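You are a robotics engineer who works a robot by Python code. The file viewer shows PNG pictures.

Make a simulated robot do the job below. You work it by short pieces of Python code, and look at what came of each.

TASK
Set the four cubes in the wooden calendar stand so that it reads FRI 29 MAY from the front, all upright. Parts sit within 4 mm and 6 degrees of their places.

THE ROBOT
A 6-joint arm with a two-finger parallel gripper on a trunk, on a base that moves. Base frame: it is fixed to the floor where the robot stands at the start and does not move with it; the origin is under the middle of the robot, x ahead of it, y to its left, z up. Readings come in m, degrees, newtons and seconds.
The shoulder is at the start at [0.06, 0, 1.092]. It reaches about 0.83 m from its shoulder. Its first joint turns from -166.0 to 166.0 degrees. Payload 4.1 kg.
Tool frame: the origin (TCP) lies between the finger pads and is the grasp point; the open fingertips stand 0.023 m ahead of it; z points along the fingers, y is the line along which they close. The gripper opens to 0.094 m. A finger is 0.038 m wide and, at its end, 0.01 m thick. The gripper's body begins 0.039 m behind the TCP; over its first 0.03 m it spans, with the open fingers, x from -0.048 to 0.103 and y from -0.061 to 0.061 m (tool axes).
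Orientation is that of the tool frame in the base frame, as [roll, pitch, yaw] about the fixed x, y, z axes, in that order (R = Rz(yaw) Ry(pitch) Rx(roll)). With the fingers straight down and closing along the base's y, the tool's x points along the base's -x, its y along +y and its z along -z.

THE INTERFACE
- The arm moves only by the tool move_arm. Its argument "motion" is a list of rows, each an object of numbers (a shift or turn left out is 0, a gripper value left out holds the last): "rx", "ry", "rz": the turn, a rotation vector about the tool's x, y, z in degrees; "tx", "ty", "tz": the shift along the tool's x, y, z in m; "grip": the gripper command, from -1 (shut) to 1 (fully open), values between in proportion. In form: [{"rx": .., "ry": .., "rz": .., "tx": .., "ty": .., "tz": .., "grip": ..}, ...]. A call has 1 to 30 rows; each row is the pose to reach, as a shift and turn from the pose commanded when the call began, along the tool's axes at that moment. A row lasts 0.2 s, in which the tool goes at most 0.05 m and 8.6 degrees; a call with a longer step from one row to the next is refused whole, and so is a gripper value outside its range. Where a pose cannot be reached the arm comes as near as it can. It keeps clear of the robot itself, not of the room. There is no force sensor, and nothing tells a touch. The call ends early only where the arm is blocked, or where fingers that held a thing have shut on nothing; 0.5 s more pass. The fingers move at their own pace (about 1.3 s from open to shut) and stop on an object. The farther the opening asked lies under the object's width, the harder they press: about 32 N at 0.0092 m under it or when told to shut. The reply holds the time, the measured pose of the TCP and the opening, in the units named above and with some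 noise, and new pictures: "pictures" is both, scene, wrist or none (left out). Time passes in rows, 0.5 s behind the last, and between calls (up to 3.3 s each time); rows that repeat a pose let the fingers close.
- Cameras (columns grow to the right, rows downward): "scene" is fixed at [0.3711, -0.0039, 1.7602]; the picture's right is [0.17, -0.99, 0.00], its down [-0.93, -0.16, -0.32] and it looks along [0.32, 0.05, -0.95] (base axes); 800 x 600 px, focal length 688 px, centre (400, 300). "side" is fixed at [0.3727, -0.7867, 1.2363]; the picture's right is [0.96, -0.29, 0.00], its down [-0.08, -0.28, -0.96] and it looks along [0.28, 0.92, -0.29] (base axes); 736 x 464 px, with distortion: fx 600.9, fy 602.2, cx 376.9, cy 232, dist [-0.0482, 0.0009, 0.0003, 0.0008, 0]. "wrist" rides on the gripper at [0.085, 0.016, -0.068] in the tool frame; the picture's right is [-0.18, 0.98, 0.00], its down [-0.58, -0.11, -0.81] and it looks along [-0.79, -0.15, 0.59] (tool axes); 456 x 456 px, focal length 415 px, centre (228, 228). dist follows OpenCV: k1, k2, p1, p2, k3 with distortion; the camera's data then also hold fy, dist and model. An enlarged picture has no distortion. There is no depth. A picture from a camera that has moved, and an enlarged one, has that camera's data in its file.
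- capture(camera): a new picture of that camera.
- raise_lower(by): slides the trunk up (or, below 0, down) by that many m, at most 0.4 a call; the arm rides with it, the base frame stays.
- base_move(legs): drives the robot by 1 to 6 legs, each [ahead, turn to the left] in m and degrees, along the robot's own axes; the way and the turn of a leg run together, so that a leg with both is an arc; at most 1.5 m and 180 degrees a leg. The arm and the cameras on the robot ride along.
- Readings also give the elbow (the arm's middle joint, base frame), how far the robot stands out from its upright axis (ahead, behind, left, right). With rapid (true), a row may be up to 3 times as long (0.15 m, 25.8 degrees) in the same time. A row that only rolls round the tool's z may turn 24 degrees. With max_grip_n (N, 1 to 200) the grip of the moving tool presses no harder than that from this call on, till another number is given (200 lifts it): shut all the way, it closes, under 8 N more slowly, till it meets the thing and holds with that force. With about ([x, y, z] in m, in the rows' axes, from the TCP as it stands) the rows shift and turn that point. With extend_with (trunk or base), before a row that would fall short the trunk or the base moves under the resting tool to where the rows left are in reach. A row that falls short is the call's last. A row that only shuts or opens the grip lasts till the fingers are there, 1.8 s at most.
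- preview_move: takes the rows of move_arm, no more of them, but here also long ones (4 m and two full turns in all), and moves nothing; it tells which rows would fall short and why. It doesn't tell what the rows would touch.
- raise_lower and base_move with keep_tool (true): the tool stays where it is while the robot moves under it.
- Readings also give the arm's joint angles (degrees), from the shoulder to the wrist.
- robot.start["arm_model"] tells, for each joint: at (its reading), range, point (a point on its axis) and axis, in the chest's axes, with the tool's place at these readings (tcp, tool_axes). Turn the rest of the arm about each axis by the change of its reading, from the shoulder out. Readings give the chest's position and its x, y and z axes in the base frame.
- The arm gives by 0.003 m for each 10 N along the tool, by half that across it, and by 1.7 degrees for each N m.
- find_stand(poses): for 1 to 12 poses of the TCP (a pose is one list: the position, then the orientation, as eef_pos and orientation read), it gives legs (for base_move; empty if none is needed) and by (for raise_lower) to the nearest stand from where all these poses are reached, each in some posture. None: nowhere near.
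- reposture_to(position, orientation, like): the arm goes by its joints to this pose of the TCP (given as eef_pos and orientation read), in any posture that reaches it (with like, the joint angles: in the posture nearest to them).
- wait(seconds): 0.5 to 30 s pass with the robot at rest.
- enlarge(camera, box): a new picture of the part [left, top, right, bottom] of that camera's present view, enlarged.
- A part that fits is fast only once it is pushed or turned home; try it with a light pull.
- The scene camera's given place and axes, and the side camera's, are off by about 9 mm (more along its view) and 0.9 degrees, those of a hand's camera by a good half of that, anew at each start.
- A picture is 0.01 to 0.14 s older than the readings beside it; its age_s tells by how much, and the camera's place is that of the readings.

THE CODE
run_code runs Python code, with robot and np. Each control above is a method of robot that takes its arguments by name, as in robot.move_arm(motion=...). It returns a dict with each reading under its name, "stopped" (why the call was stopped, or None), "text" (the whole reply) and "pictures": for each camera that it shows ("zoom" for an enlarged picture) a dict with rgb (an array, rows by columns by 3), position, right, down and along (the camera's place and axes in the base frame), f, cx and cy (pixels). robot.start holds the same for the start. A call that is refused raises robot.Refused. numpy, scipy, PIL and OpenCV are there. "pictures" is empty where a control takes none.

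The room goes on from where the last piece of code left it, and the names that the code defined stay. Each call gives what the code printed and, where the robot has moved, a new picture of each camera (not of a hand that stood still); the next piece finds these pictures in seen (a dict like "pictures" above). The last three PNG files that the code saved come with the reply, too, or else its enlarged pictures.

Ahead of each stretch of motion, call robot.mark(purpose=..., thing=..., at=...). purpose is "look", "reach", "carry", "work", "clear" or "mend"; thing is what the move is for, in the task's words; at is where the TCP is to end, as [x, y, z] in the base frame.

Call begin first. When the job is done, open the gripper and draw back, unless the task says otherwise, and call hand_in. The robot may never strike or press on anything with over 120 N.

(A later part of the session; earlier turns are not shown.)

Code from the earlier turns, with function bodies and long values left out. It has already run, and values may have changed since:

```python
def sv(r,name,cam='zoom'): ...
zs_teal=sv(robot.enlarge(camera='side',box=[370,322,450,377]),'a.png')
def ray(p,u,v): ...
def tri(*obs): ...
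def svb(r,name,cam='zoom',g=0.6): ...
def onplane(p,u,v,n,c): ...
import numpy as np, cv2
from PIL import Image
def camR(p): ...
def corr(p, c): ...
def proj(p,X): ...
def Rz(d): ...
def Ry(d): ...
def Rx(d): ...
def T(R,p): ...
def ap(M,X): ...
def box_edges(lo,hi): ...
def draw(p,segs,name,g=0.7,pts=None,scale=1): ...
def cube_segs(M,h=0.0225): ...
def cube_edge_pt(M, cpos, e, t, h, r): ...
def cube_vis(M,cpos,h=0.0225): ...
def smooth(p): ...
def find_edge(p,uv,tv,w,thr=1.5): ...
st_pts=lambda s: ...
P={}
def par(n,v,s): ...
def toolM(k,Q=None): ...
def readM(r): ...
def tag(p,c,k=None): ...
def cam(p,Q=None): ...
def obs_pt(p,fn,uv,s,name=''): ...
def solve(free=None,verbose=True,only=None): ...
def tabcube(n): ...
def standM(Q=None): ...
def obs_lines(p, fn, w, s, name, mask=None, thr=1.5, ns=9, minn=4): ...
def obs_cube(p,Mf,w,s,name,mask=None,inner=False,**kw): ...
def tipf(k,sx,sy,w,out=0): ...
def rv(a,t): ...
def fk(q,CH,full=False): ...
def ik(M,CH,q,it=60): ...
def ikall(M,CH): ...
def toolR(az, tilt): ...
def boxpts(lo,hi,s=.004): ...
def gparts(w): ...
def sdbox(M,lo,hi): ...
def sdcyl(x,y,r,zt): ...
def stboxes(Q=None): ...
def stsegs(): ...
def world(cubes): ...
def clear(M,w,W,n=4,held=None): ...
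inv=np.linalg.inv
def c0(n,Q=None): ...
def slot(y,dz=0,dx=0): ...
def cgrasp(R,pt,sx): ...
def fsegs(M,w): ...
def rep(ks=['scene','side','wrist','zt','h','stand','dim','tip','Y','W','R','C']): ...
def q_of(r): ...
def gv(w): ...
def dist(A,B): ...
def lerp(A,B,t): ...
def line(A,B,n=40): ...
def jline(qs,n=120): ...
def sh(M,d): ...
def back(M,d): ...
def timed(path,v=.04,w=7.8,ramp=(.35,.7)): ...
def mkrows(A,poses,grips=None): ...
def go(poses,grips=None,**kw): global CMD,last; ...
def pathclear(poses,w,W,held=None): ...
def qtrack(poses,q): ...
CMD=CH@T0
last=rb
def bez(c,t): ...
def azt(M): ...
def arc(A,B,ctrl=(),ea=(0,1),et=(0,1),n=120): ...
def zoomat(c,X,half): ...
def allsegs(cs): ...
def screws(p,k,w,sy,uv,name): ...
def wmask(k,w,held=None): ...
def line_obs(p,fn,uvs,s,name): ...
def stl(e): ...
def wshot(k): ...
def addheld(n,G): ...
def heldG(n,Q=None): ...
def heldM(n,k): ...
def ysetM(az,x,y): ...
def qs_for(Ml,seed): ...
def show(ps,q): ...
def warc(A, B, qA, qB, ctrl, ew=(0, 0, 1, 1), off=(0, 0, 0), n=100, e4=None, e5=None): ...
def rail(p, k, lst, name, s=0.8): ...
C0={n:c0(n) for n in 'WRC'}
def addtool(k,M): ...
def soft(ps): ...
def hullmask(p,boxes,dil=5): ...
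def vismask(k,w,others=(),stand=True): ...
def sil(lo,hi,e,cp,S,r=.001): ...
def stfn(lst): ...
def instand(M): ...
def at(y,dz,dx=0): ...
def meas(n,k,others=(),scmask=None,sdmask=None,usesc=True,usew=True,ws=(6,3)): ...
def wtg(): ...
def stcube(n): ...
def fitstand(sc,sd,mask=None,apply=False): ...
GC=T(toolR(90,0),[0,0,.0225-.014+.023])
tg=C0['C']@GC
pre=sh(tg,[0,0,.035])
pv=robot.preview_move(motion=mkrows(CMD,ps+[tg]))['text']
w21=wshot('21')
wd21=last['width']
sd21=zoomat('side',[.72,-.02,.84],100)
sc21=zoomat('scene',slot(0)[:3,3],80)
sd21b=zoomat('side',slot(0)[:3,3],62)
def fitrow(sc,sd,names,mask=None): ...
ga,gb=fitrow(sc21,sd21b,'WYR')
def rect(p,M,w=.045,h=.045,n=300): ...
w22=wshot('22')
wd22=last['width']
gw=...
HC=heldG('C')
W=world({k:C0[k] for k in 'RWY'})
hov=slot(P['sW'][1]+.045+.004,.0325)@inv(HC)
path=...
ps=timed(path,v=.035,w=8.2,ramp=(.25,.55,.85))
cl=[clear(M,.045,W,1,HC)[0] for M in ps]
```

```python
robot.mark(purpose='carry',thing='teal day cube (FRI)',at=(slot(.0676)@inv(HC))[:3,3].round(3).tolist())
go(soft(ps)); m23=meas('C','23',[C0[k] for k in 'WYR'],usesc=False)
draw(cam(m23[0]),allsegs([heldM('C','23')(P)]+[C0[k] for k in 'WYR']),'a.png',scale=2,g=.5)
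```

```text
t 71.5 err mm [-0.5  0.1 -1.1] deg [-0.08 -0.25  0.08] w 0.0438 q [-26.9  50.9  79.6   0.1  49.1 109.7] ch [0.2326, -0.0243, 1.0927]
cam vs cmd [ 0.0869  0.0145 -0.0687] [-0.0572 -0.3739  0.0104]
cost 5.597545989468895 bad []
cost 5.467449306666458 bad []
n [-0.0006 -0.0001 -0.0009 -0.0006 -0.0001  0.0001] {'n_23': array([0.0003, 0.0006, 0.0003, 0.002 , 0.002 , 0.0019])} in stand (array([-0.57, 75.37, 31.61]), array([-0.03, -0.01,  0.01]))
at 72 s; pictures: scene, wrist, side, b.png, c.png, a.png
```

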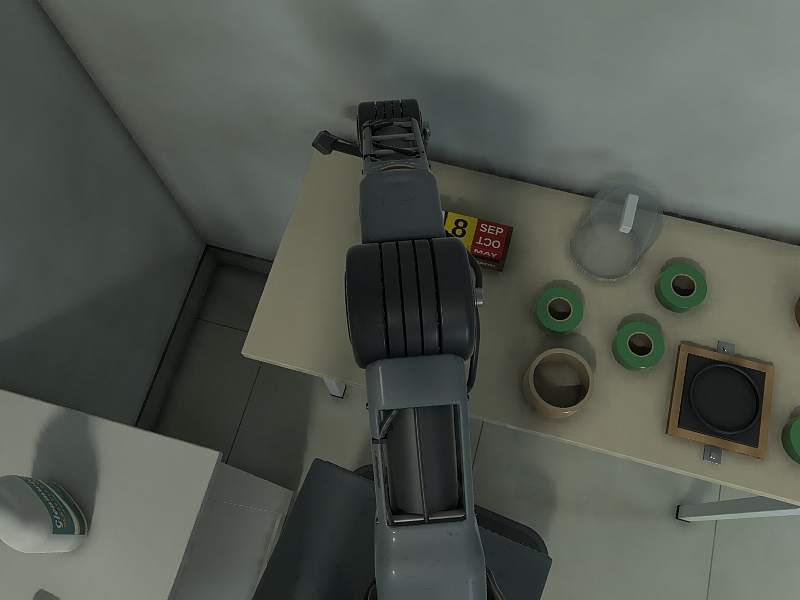

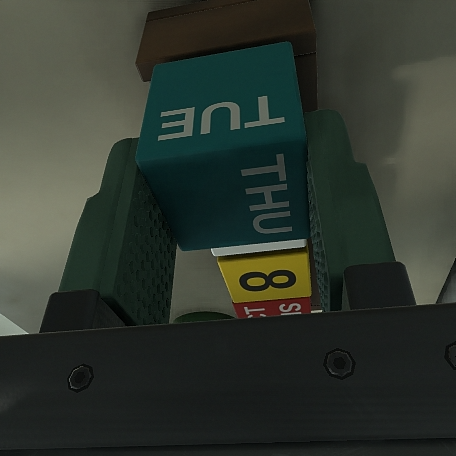

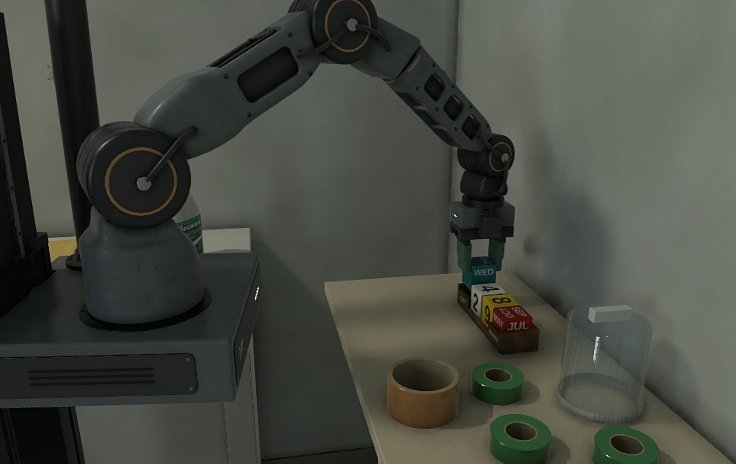

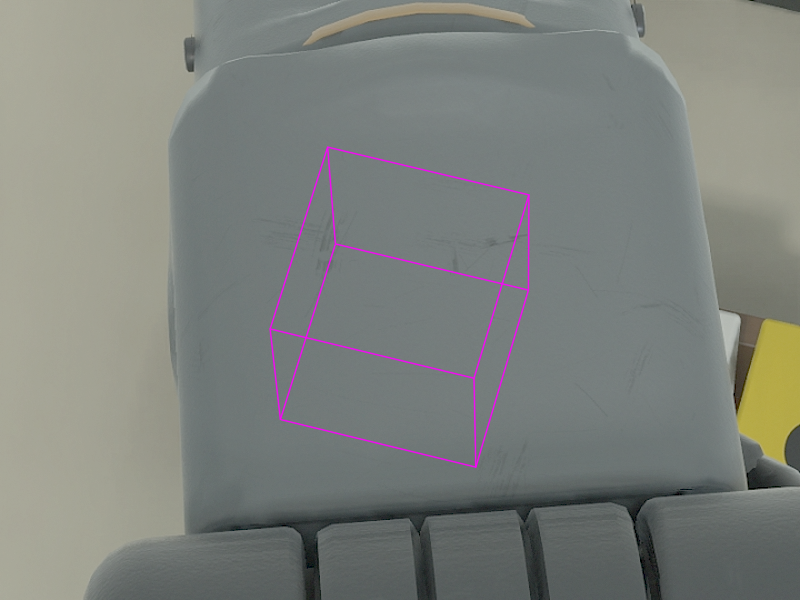

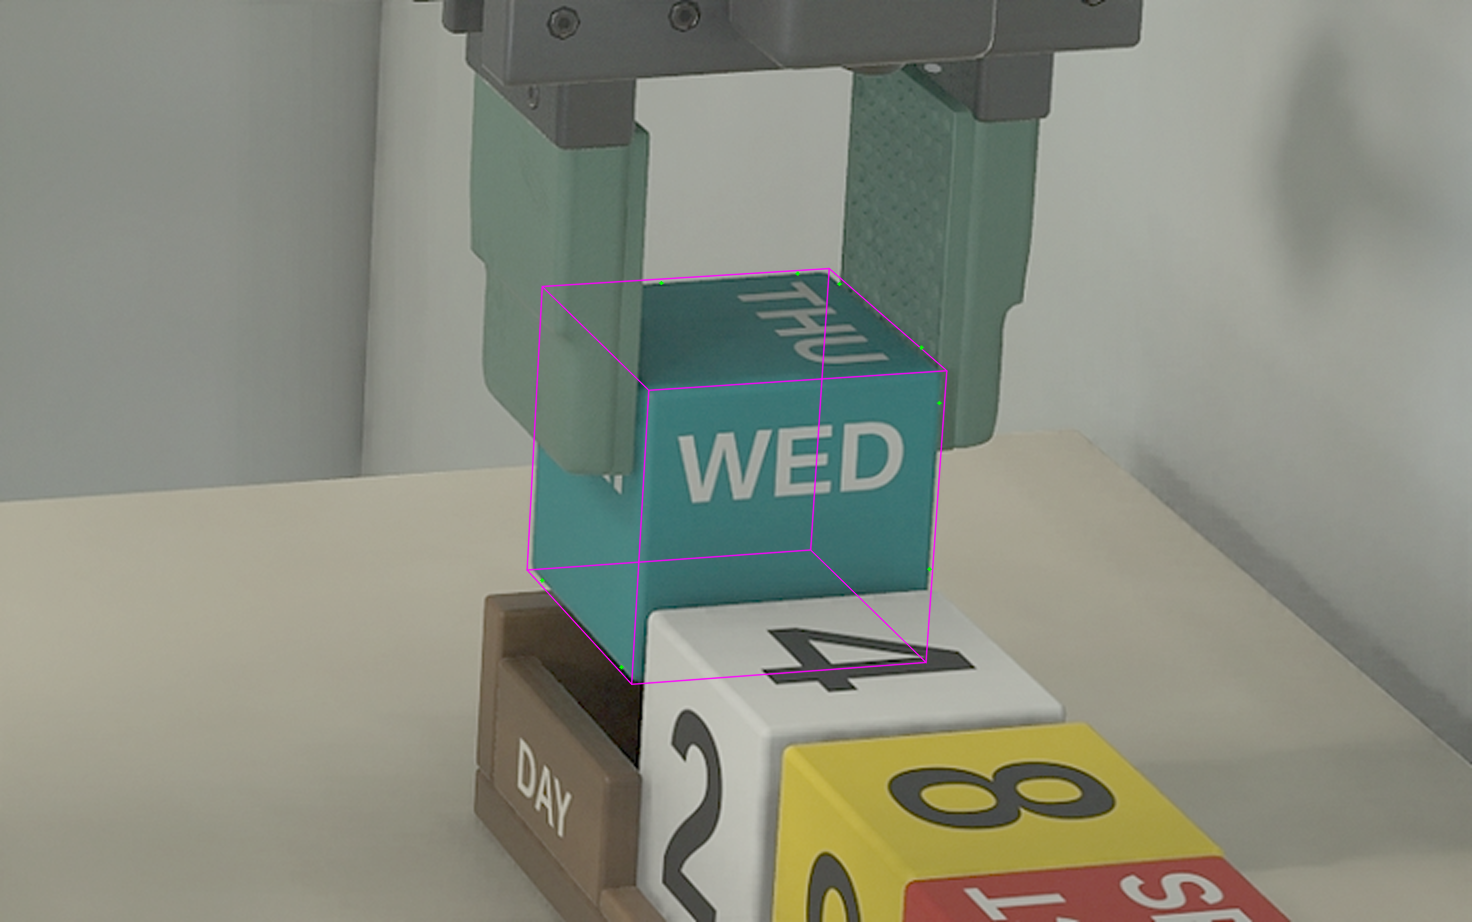

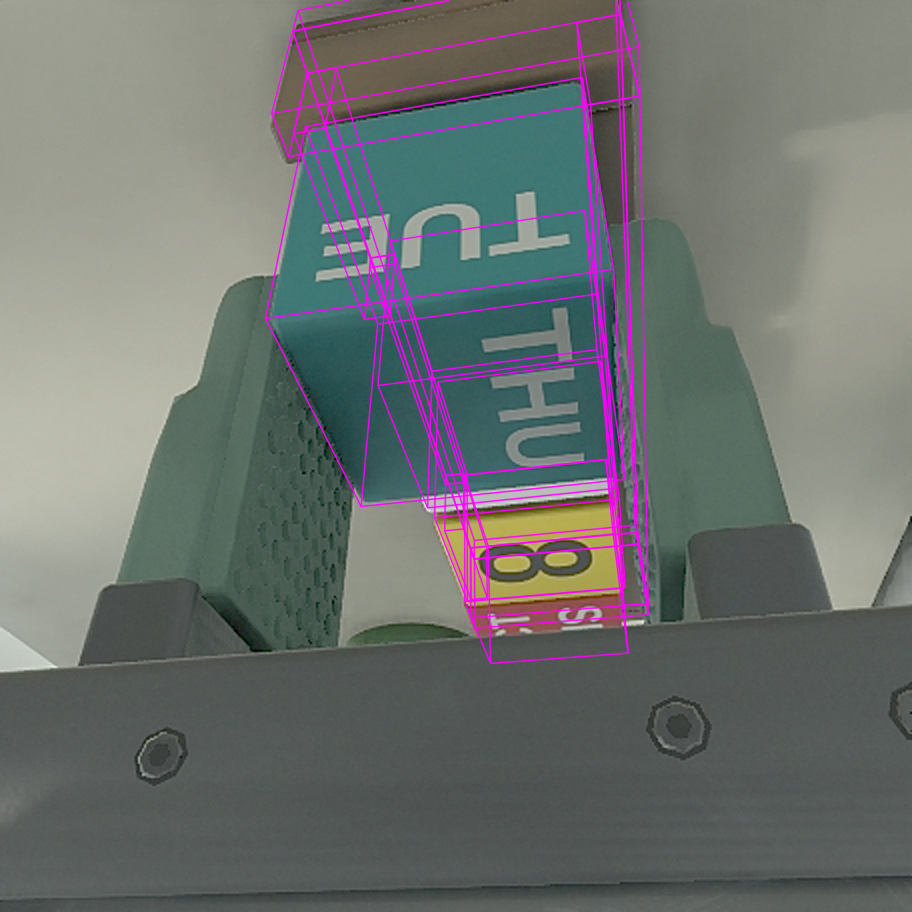

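```python
He=inv(CMD)@heldM('C','23')(P)
go([at(.0725,.0312,-.0001),at(.0700,.031,-.0001),at(.0680,.031,-.0001),at(.0667,.031,-.0001)])
C0['W']=slot(.022,0,-.0006)
m24=meas('C','24',[C0[k] for k in 'WYR'],usesc=False)
wz24=tag(robot.enlarge(camera='wrist',box=[125,0,335,210])['pictures']['zoom'],'wrist','24')
draw(cam(wz24),[(ap(standM(),A),ap(standM(),B)) for A,B in box_edges(*stboxes()['left'])],'a.png',scale=3,g=.5)
sc24=zoomat('scene',slot(-.03)[:3,3],60);draw(cam(sc24),allsegs([C0[k] for k in 'WYR']),'b.png')
```

```text
t 72.6 err mm [-0.2 -1.  -0.7] deg [-0.11 -0.26  0.19] w 0.0438 q [-25.9  50.4  80.5   0.2  48.7 108.6] ch [0.2326, -0.0244, 1.0927]
cam vs cmd [ 0.0849  0.0138 -0.069 ] [-0.0979 -0.2969  0.1414]
cost 4.578228337619201 bad []
cost 4.97114601435622 bad []
n [-0.0003 -0.0003 -0.0009 -0.0007 -0.0002  0.0003] {'n_24': array([0.0003, 0.0006, 0.0003, 0.002 , 0.002 , 0.002 ])} in stand (array([ 0.24, 66.47, 30.99]), array([-0.01, -0.01,  0.01]))
at 73 s; pictures: scene, wrist, side, c.png, a.png, b.png
```

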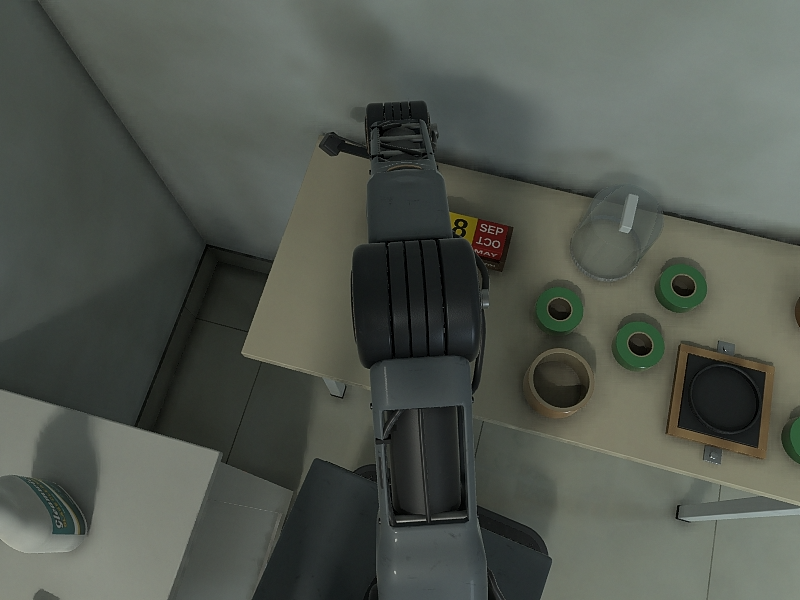

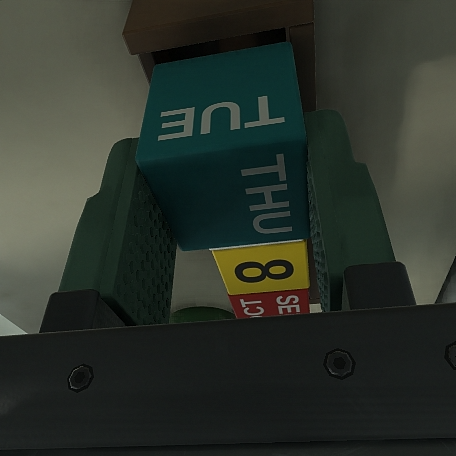

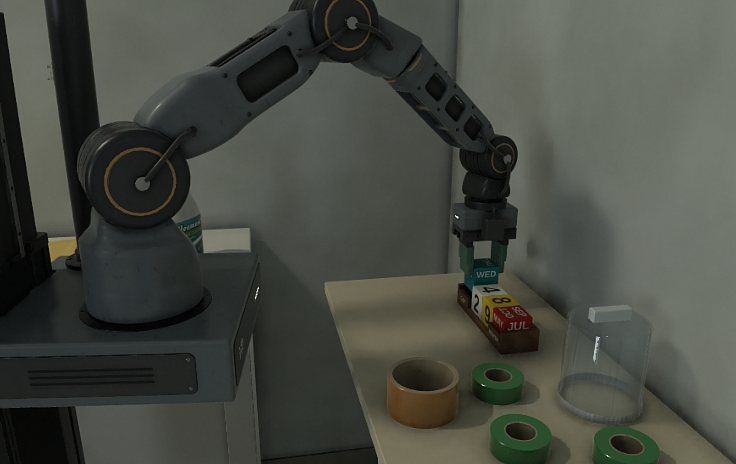

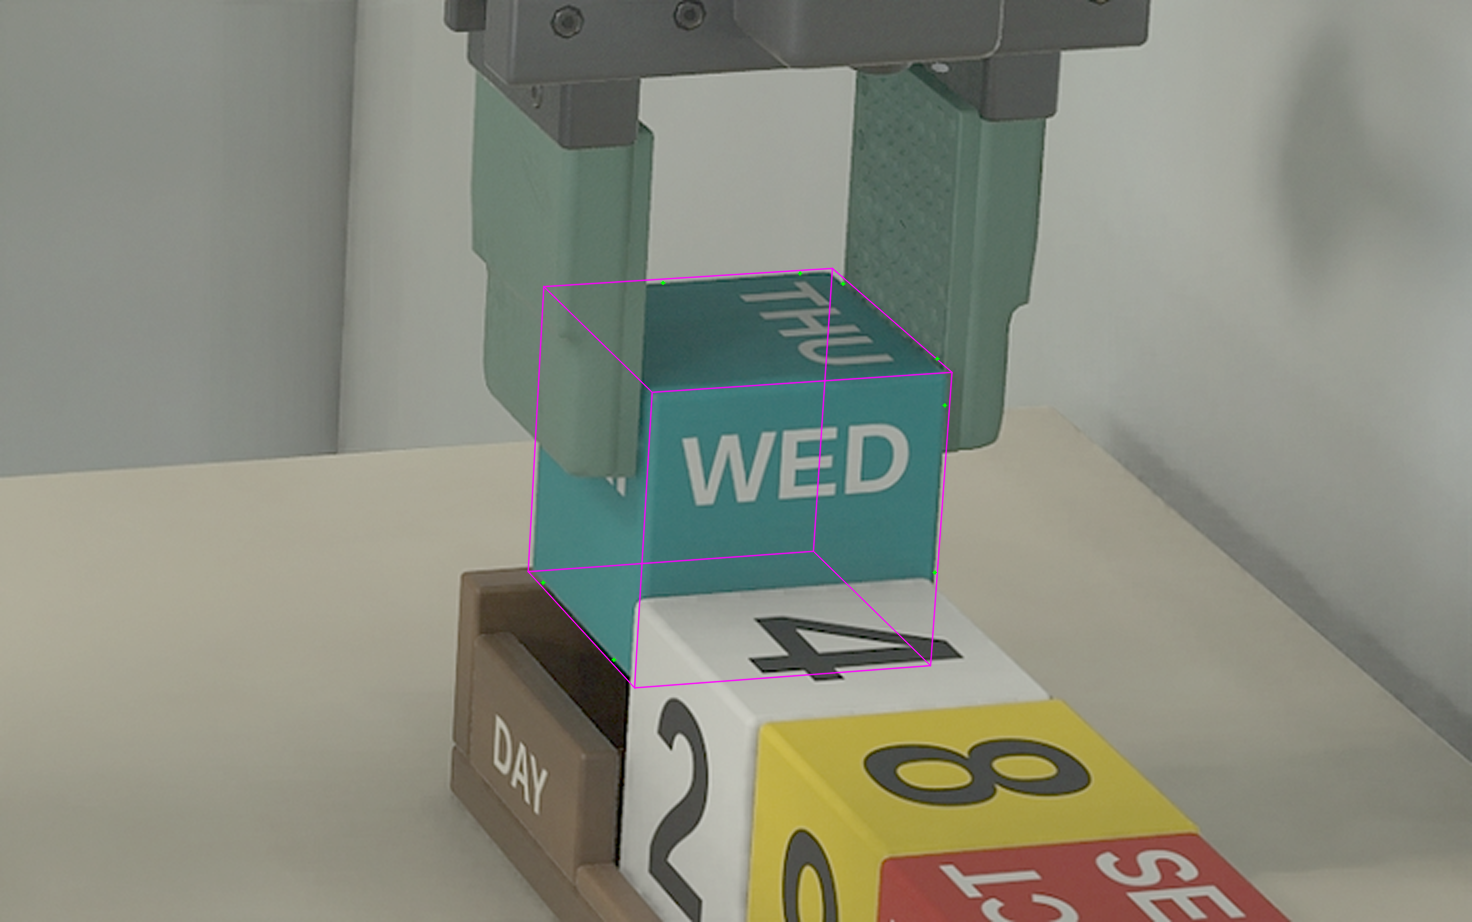

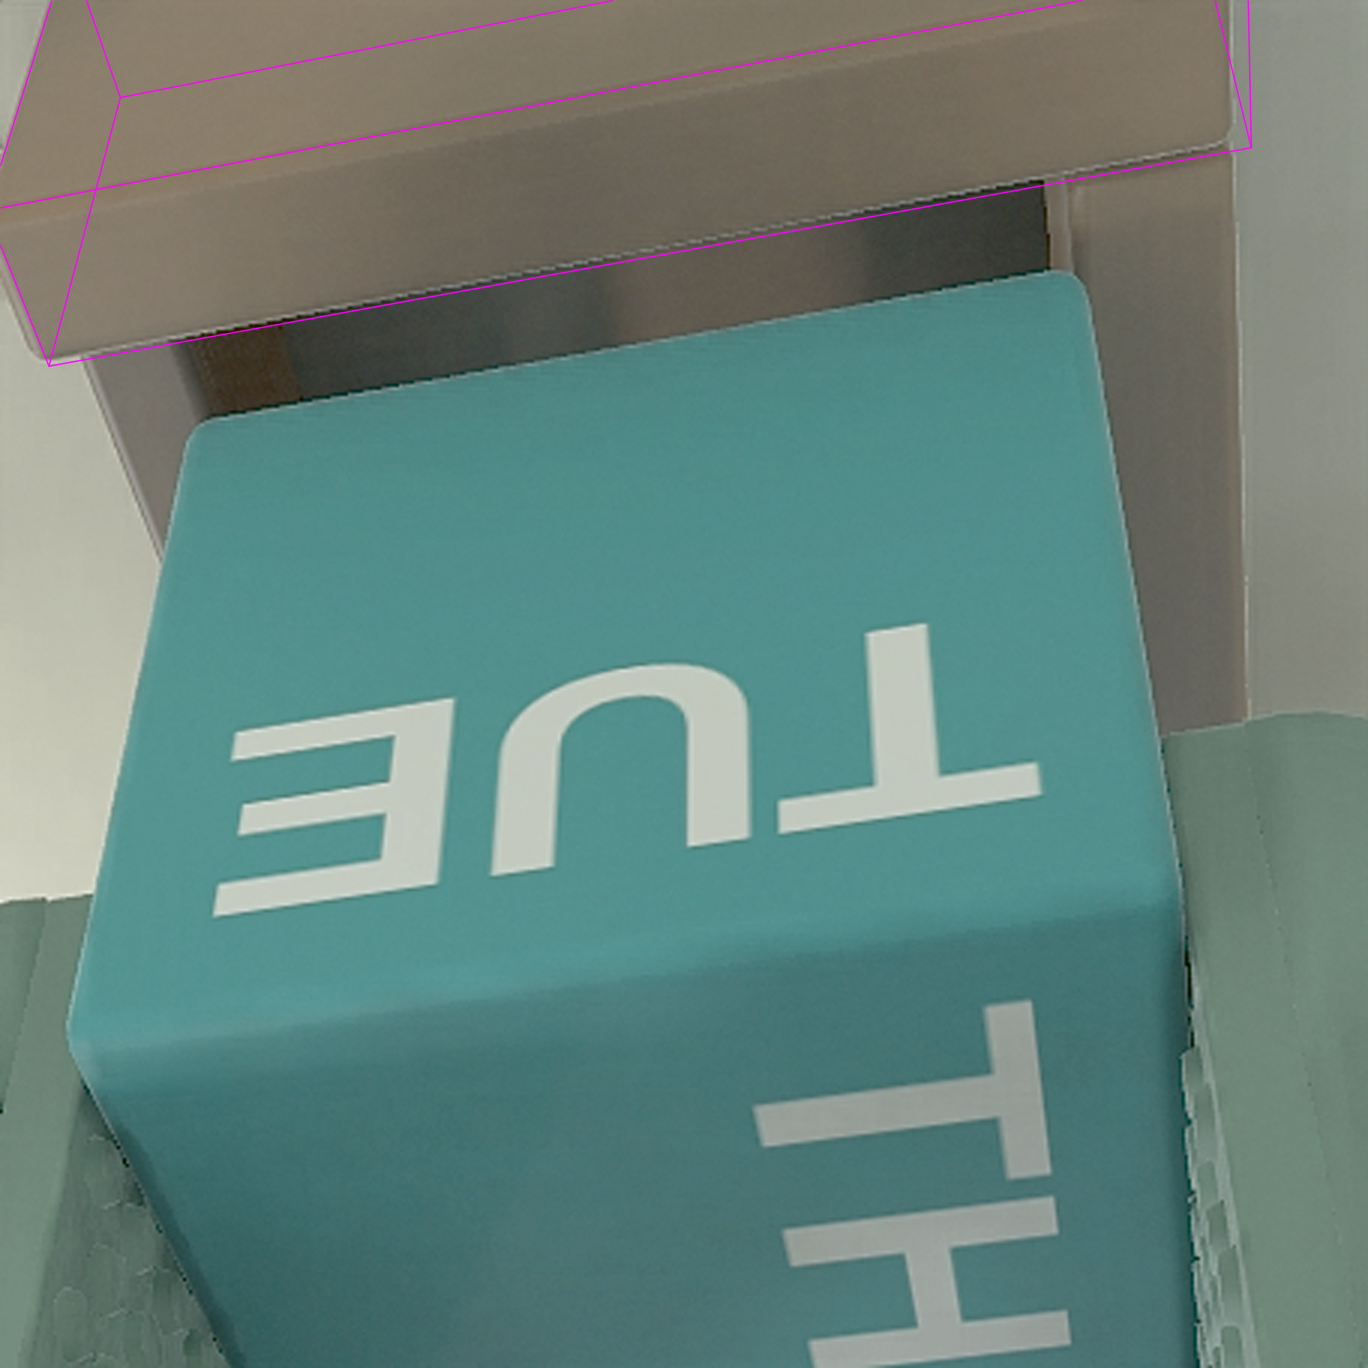

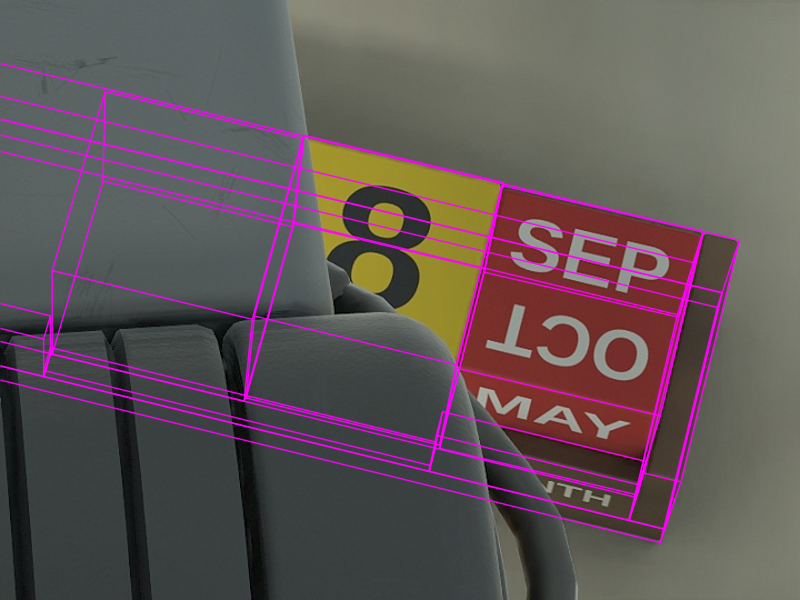

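```python
def sil_obs(p,n,e,uvs,name,s=.7): line_obs(p,lambda Q:np.array(sil(*stboxes(Q)[n],e,cam(p,Q)['position'],standM(Q))),np.array(uvs)/3,s,name)
sil_obs(wz24,'back',(1,1,1),[(1233,200),(1247,680)],'z24a')
sil_obs(wz24,'left',(0,-1,1),[(230,329),(1000,185)],'z24b')
sil_obs(wz24,'day',(1,1,-1),[(86,365),(158,548)],'z24c')
sil_obs(wz24,'left',(1,1,-1),[(5,290),(27,343)],'z24d')
g=obs_cube(wz24,heldM('C','24'),4,.7,'z24e',wmask('24',last['width']))
for only,free in((lambda n:n.startswith('z24') or n in('m24w','hC22'),['n_24','gC']),(lambda n:n.startswith('z24') or n in('m24w','hC22','m24s'),['n_24','gC'])):
    print(solve(free,only=only),P['n_24'],P['gC']);Mh=heldM('C','24')(P);print(instand(Mh),ap(inv(standM())@Mh,[[.0225,.0225,-.0225],[-.0225,.0225,-.0225],[.0225,-.0225,-.0225]])*1e3)
draw(cam(wz24),allsegs([Mh]),'a.png',scale=3,g=.5,pts=g)
```

```text
cost 2.7650320916023072 bad []
{'n_24': array([0.0001, 0.0002, 0.0002, 0.002 , 0.0019, 0.0017]), 'gC': array([0.0001, 0.0001, 0.0002, 0.0037, 0.0106, 0.0039])} [ 0.0005 -0.0004 -0.001  -0.0005 -0.0006 -0.0014] [ 0.0001  0.     -0.0002  0.0006  0.002  -0.0008]
(array([ 1.08, 66.54, 31.  ]), array([ 0.28, -0.04, -0.12])) [[ 23.6401  89.1017  39.2203]
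 [-21.3597  89.1972  39.1889]
 [ 23.5449  44.1024  39.0007]]
cost 13.435651073633274 bad [('m24s', 1.8)]
{'n_24': array([0.0001, 0.0001, 0.0002, 0.0019, 0.0018, 0.0017]), 'gC': array([0.0001, 0.0001, 0.0002, 0.0035, 0.0081, 0.0035])} [ 0.0003 -0.0003 -0.001  -0.0014 -0.0026 -0.0017] [ 0.0002 -0.     -0.0001  0.0021 -0.0126  0.0022]
(array([ 0.88, 66.65, 30.88]), array([-0.6 , -0.07, -0.31])) [[ 23.5302  88.7909  38.7695]
 [-21.4691  89.0331  38.7156]
 [ 23.2875  43.794   39.2378]]
at 73 s; pictures: a.png
```

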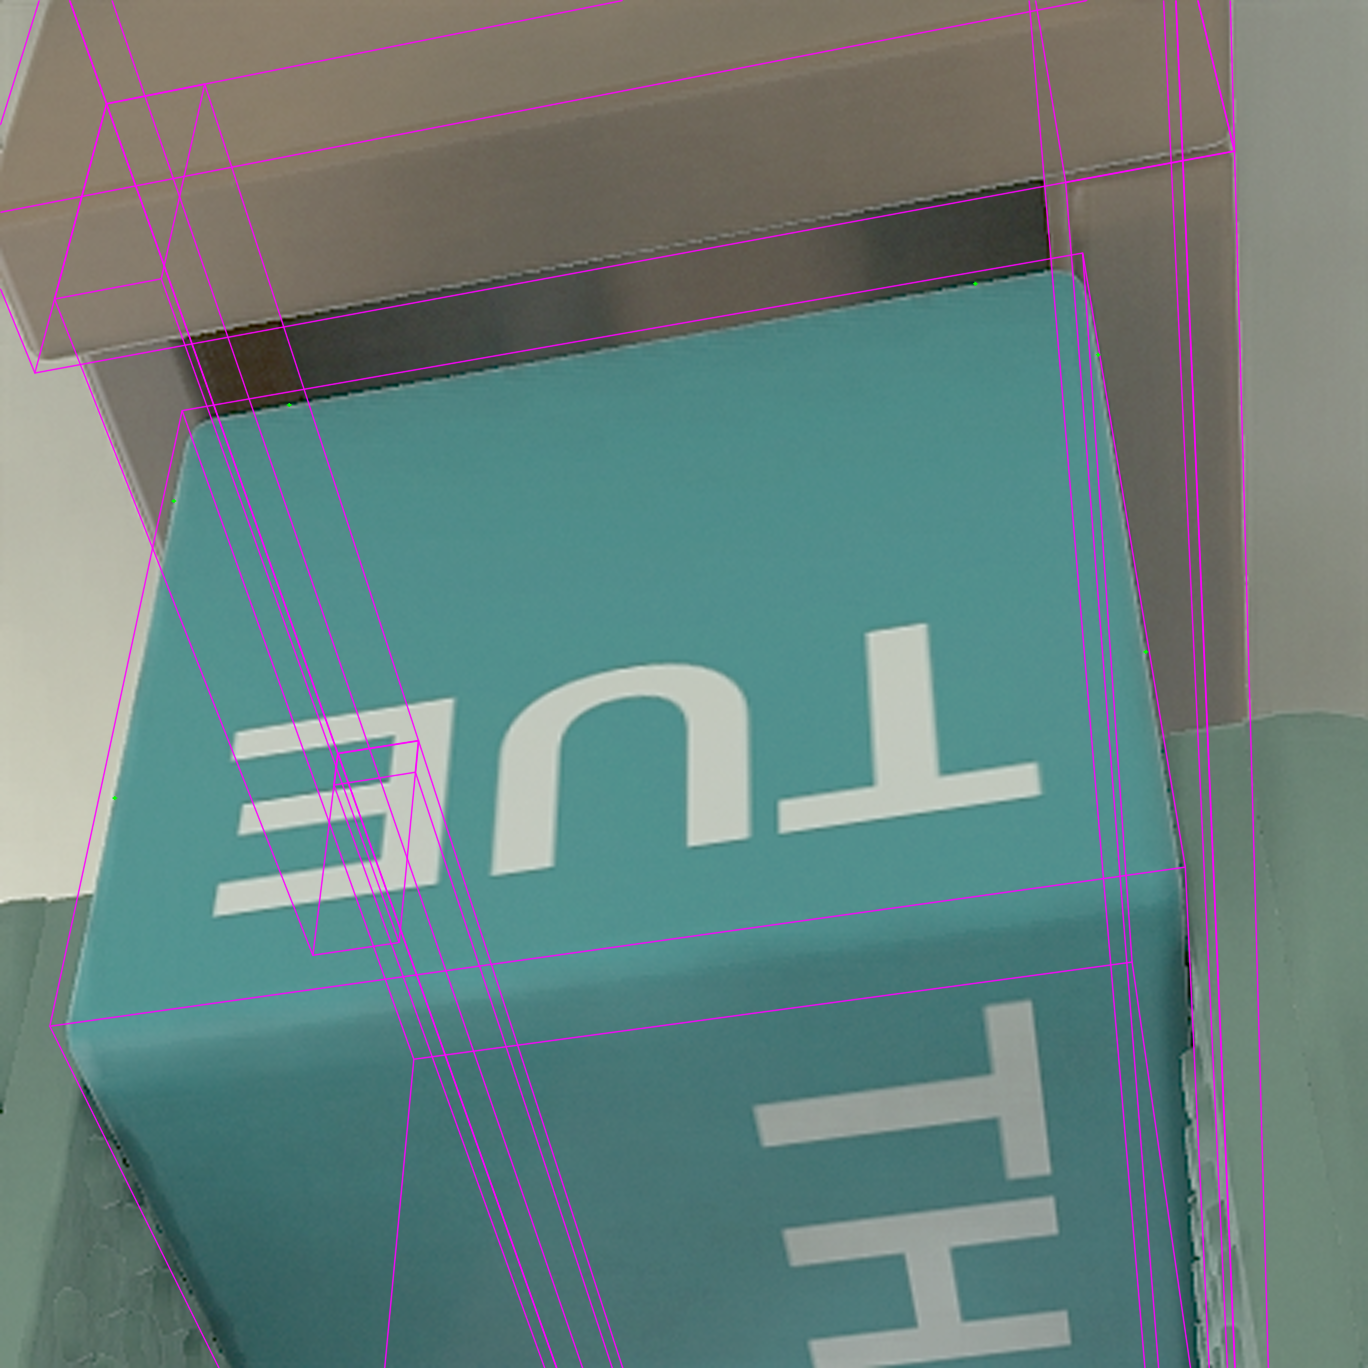

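```python
solve(['n_24','gC'],only=lambda n:n.startswith('z24') or n in('m24w','hC22'),verbose=False)
B=CMD.copy();SR=standM()[:3,:3]
def rel(dx,dy,dz): return sh(B,SR@np.array([dx,dy,dz])*1e-3)
go([rel(-1.3,.5,-1),rel(-1.3,.7,-3.5),rel(-1.1,.8,-7),rel(-.9,.8,-10.5),rel(-.9,.8,-14)])
m25=meas('C','25',[C0[k] for k in 'WYR'],usesc=False)
wz25=tag(robot.enlarge(camera='wrist',box=[110,0,340,230])['pictures']['zoom'],'wrist','25')
draw(cam(wz25),[(ap(standM(),A),ap(standM(),B_)) for A,B_ in box_edges(*stboxes()['left'])],'b.png',scale=2,g=.5)
```

```text
t 74.0 err mm [ 0.2  0.5 -1.2] deg [-0.11 -0.26  0.19] w 0.0438 q [-26.   52.   80.4   0.1  47.3 108.8] ch [0.2326, -0.0243, 1.0927]
cam vs cmd [ 0.0863  0.0159 -0.0679] [-0.141  -0.3535  0.0348]
cost 5.275116271298709 bad [('m25s', 2.0)]
cost 2.6547444795979804 bad []
n [ 0.0004 -0.0004 -0.0005  0.     -0.0002 -0.0002] {'n_25': array([0.0004, 0.0006, 0.0003, 0.002 , 0.002 , 0.002 ])} in stand (array([ 0.08, 67.25, 17.44]), array([ 0.3 , -0.01, -0.05]))
at 74 s; pictures: scene, wrist, side, a.png, c.png, b.png
```

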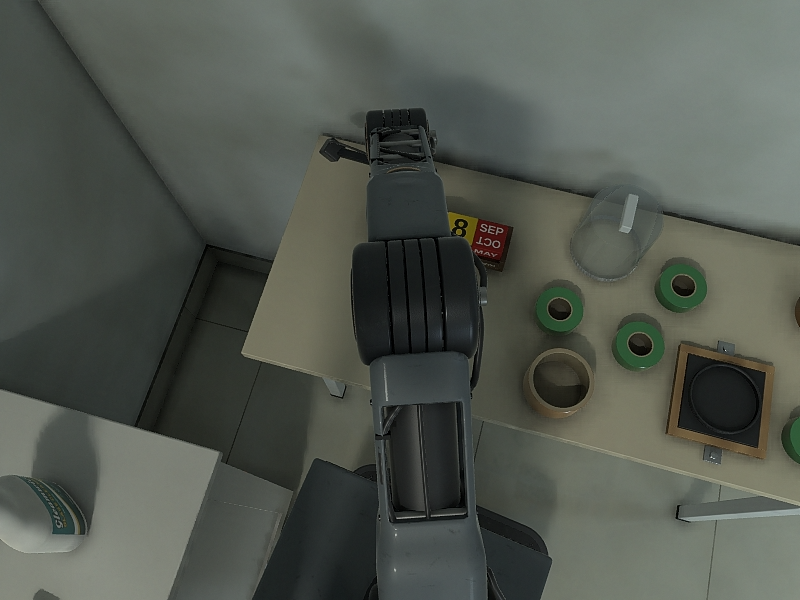

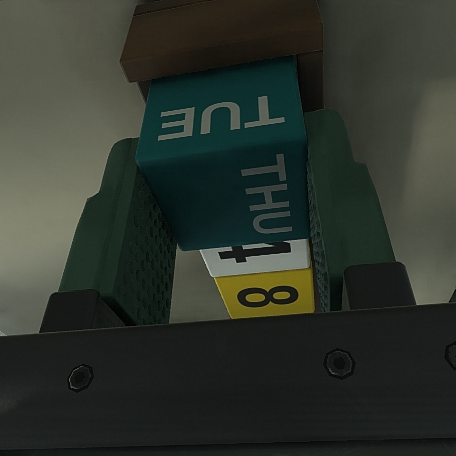

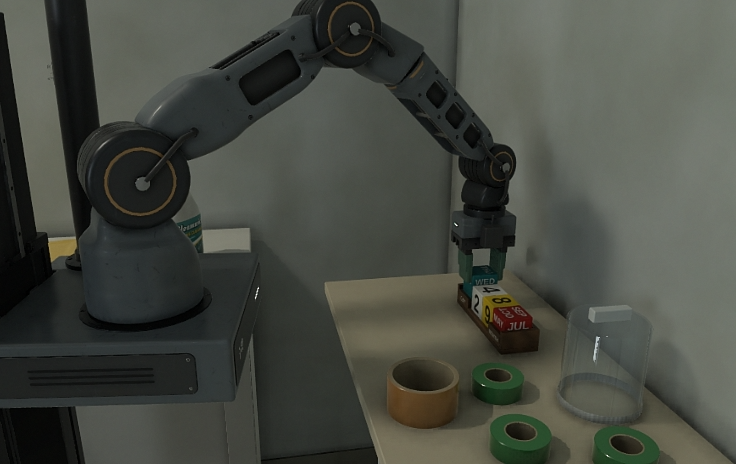

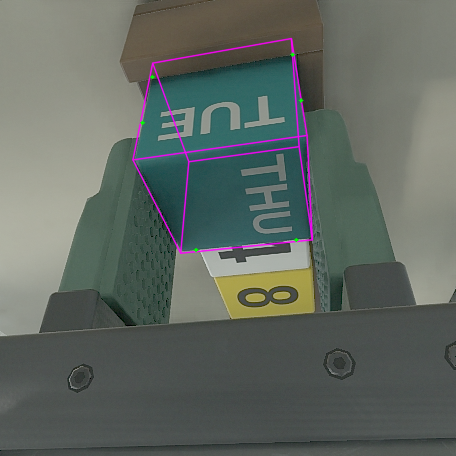

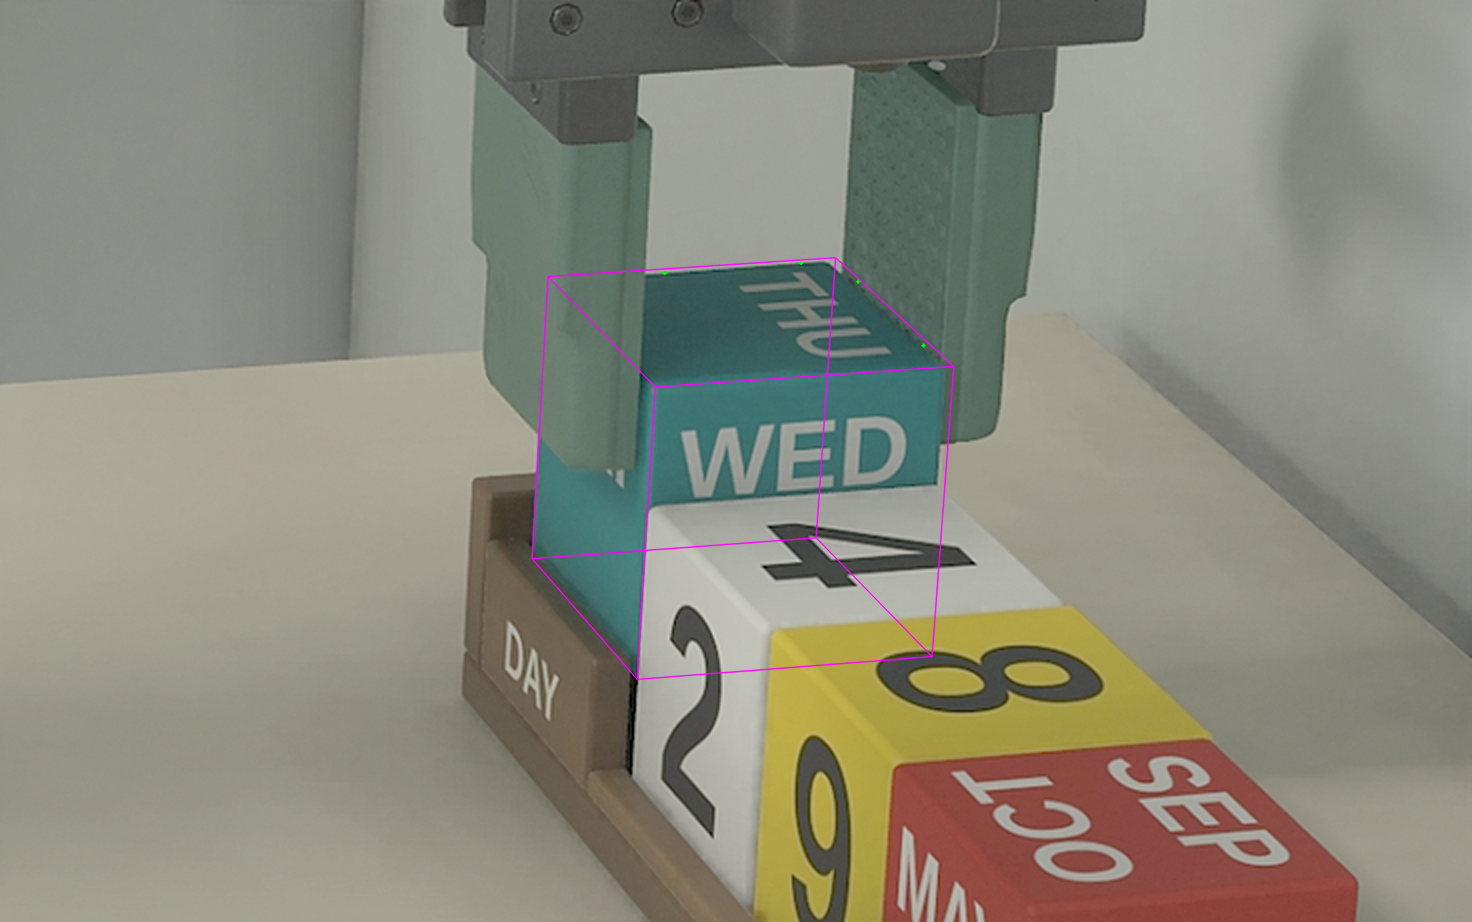

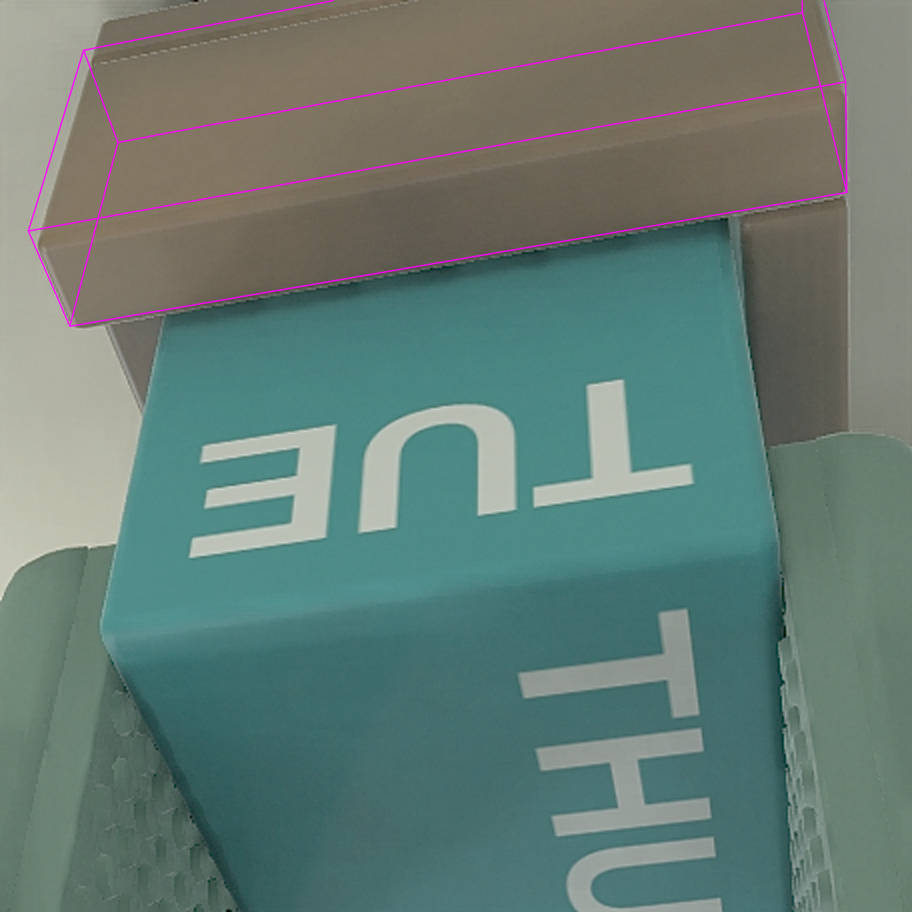

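```python
go([rel(-.9,.8,-20),rel(-.9,.8,-26),rel(-.9,.8,-29.5),rel(-.9,.8,-30.9)])
m26=meas('C','26',[C0[k] for k in 'WYR'],usesc=False)
```

```text
t 75.2 err mm [ 0.1 -0.1 -1.1] deg [-0.11 -0.26  0.19] w 0.0438 q [-26.1  54.   79.8   0.1  45.8 108.8] ch [0.2326, -0.0244, 1.0927]
cam vs cmd [ 0.0857  0.0151 -0.0674] [-0.0373 -0.3183  0.1707]
cost 4.60104694872358 bad [('m26s', 2.3)]
cost 3.5885034251880095 bad [('m26s', 1.8)]
n [ 0.0002 -0.0001  0.     -0.0004 -0.0001  0.0004] {'n_26': array([0.0004, 0.0006, 0.0003, 0.002 , 0.002 , 0.002 ])} in stand (array([-0.21, 67.59,  1.11]), array([ 0.28, -0.01, -0.02]))
at 75 s; pictures: scene, wrist, side, a.png, b.png, c.png
```

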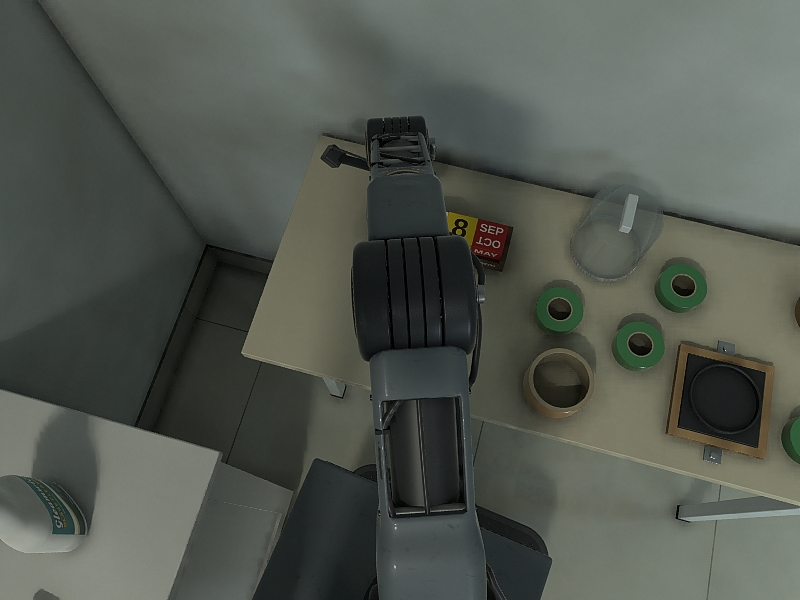

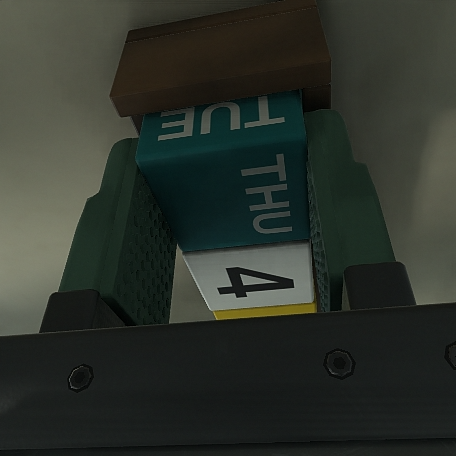

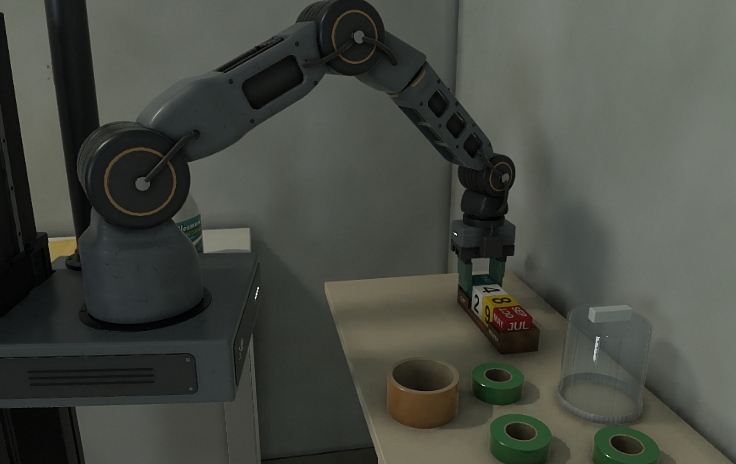

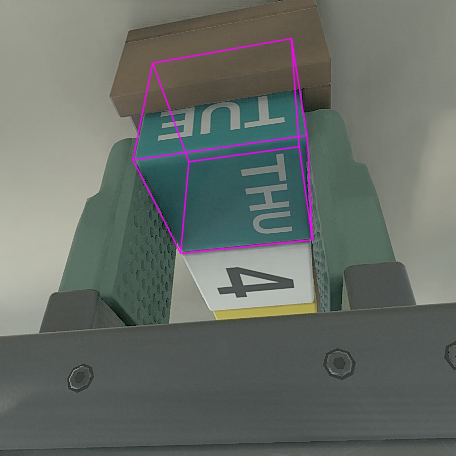

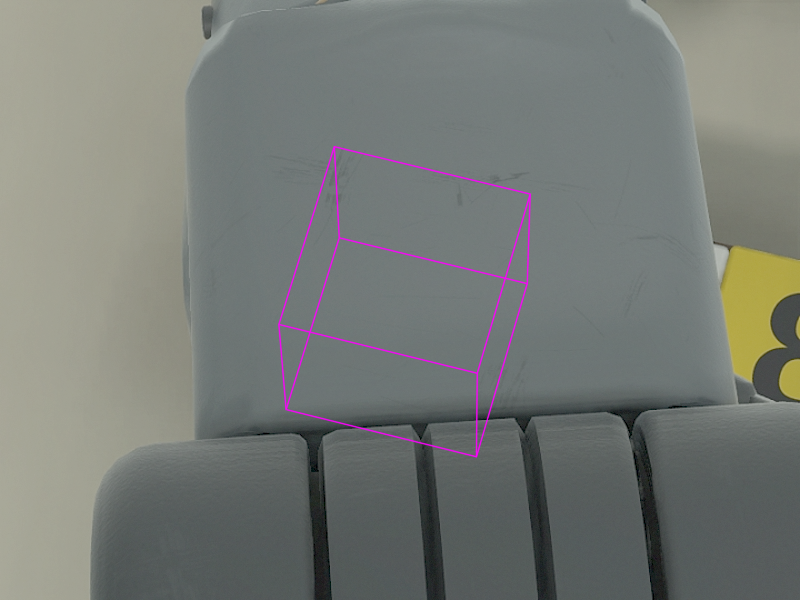

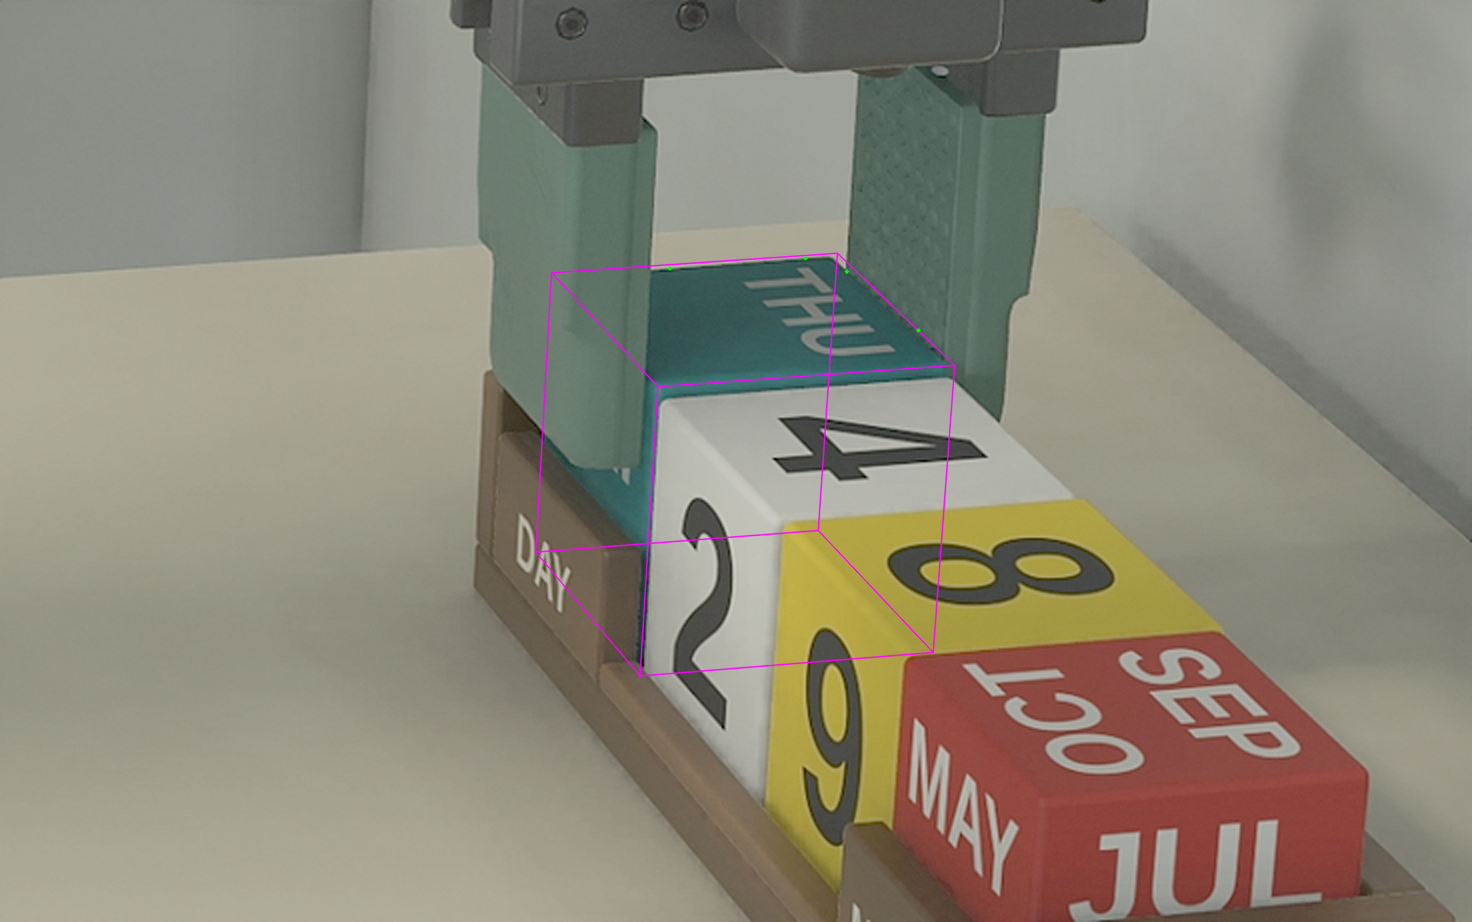

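```python
E=rel(-.8,.8,-31.9);go([E,E],{1:gv(.062)})
assert last['width']>.055
end=T(toolR(100,0),[.66,.21,1.0])
robot.mark(purpose='clear',thing='teal day cube (FRI) and the calendar stand',at=end[:3,3].tolist())
path=arc(CMD,end,[CMD[:3,3]+[0,0,.06],CMD[:3,3]+[0,0,.11]],ea=(0,0,0,1))
go(timed(path,v=.035,ramp=(.3,.6)),{2:1})
C0['C']=slot(.0675);par('sC',[0,.0675,0],[.001,.005,1]);P['sW'][1]=.022
scF=zoomat('scene',slot(0)[:3,3],80);sdF=zoomat('side',slot(0)[:3,3],62)
fitstand(scF,sdF);ga,gb=fitrow(scF,sdF,'CWYR')
draw(cam(scF),[],'a.png');draw(cam(sdF),[],'b.png');rect(scF,slot(0),.21,.06,240).save('c.png')
```

```text
t 76.1 err mm [ 0.3  0.7 -1.8] deg [ 0.01 -0.07 -0.11] w 0.0621 q [-26.1  54.3  79.4   0.1  46.2 109.1] ch [0.2326, -0.0244, 1.0927]
t 78.5 err mm [-0.6  0.  -2.4] deg [-0.18 -0.13 -0.2 ] w 0.0941 q [-46.1  24.2 105.5  -0.2  50.4 114.1] ch [0.2324, -0.0242, 1.0927]
cost 3.9280842925535975 bad []
stand moved [-0.0501  0.0639  0.1687] 12 10
sC [ 0.      0.0684 -0.3374] {'sC': array([0.0001, 0.0001, 0.2654])}
sW [-0.0007  0.0215  0.1654] {'sW': array([0.0001, 0.0001, 0.2596])}
sY [ 0.0005 -0.0232  0.2133] {'sY': array([0.0001, 0.0001, 0.2813])}
sR [-0.0003 -0.0684  0.3333] {'sR': array([0.0001, 0.0001, 0.2439])}
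at 78 s; pictures: scene, wrist, side, a.png, b.png, c.png
```

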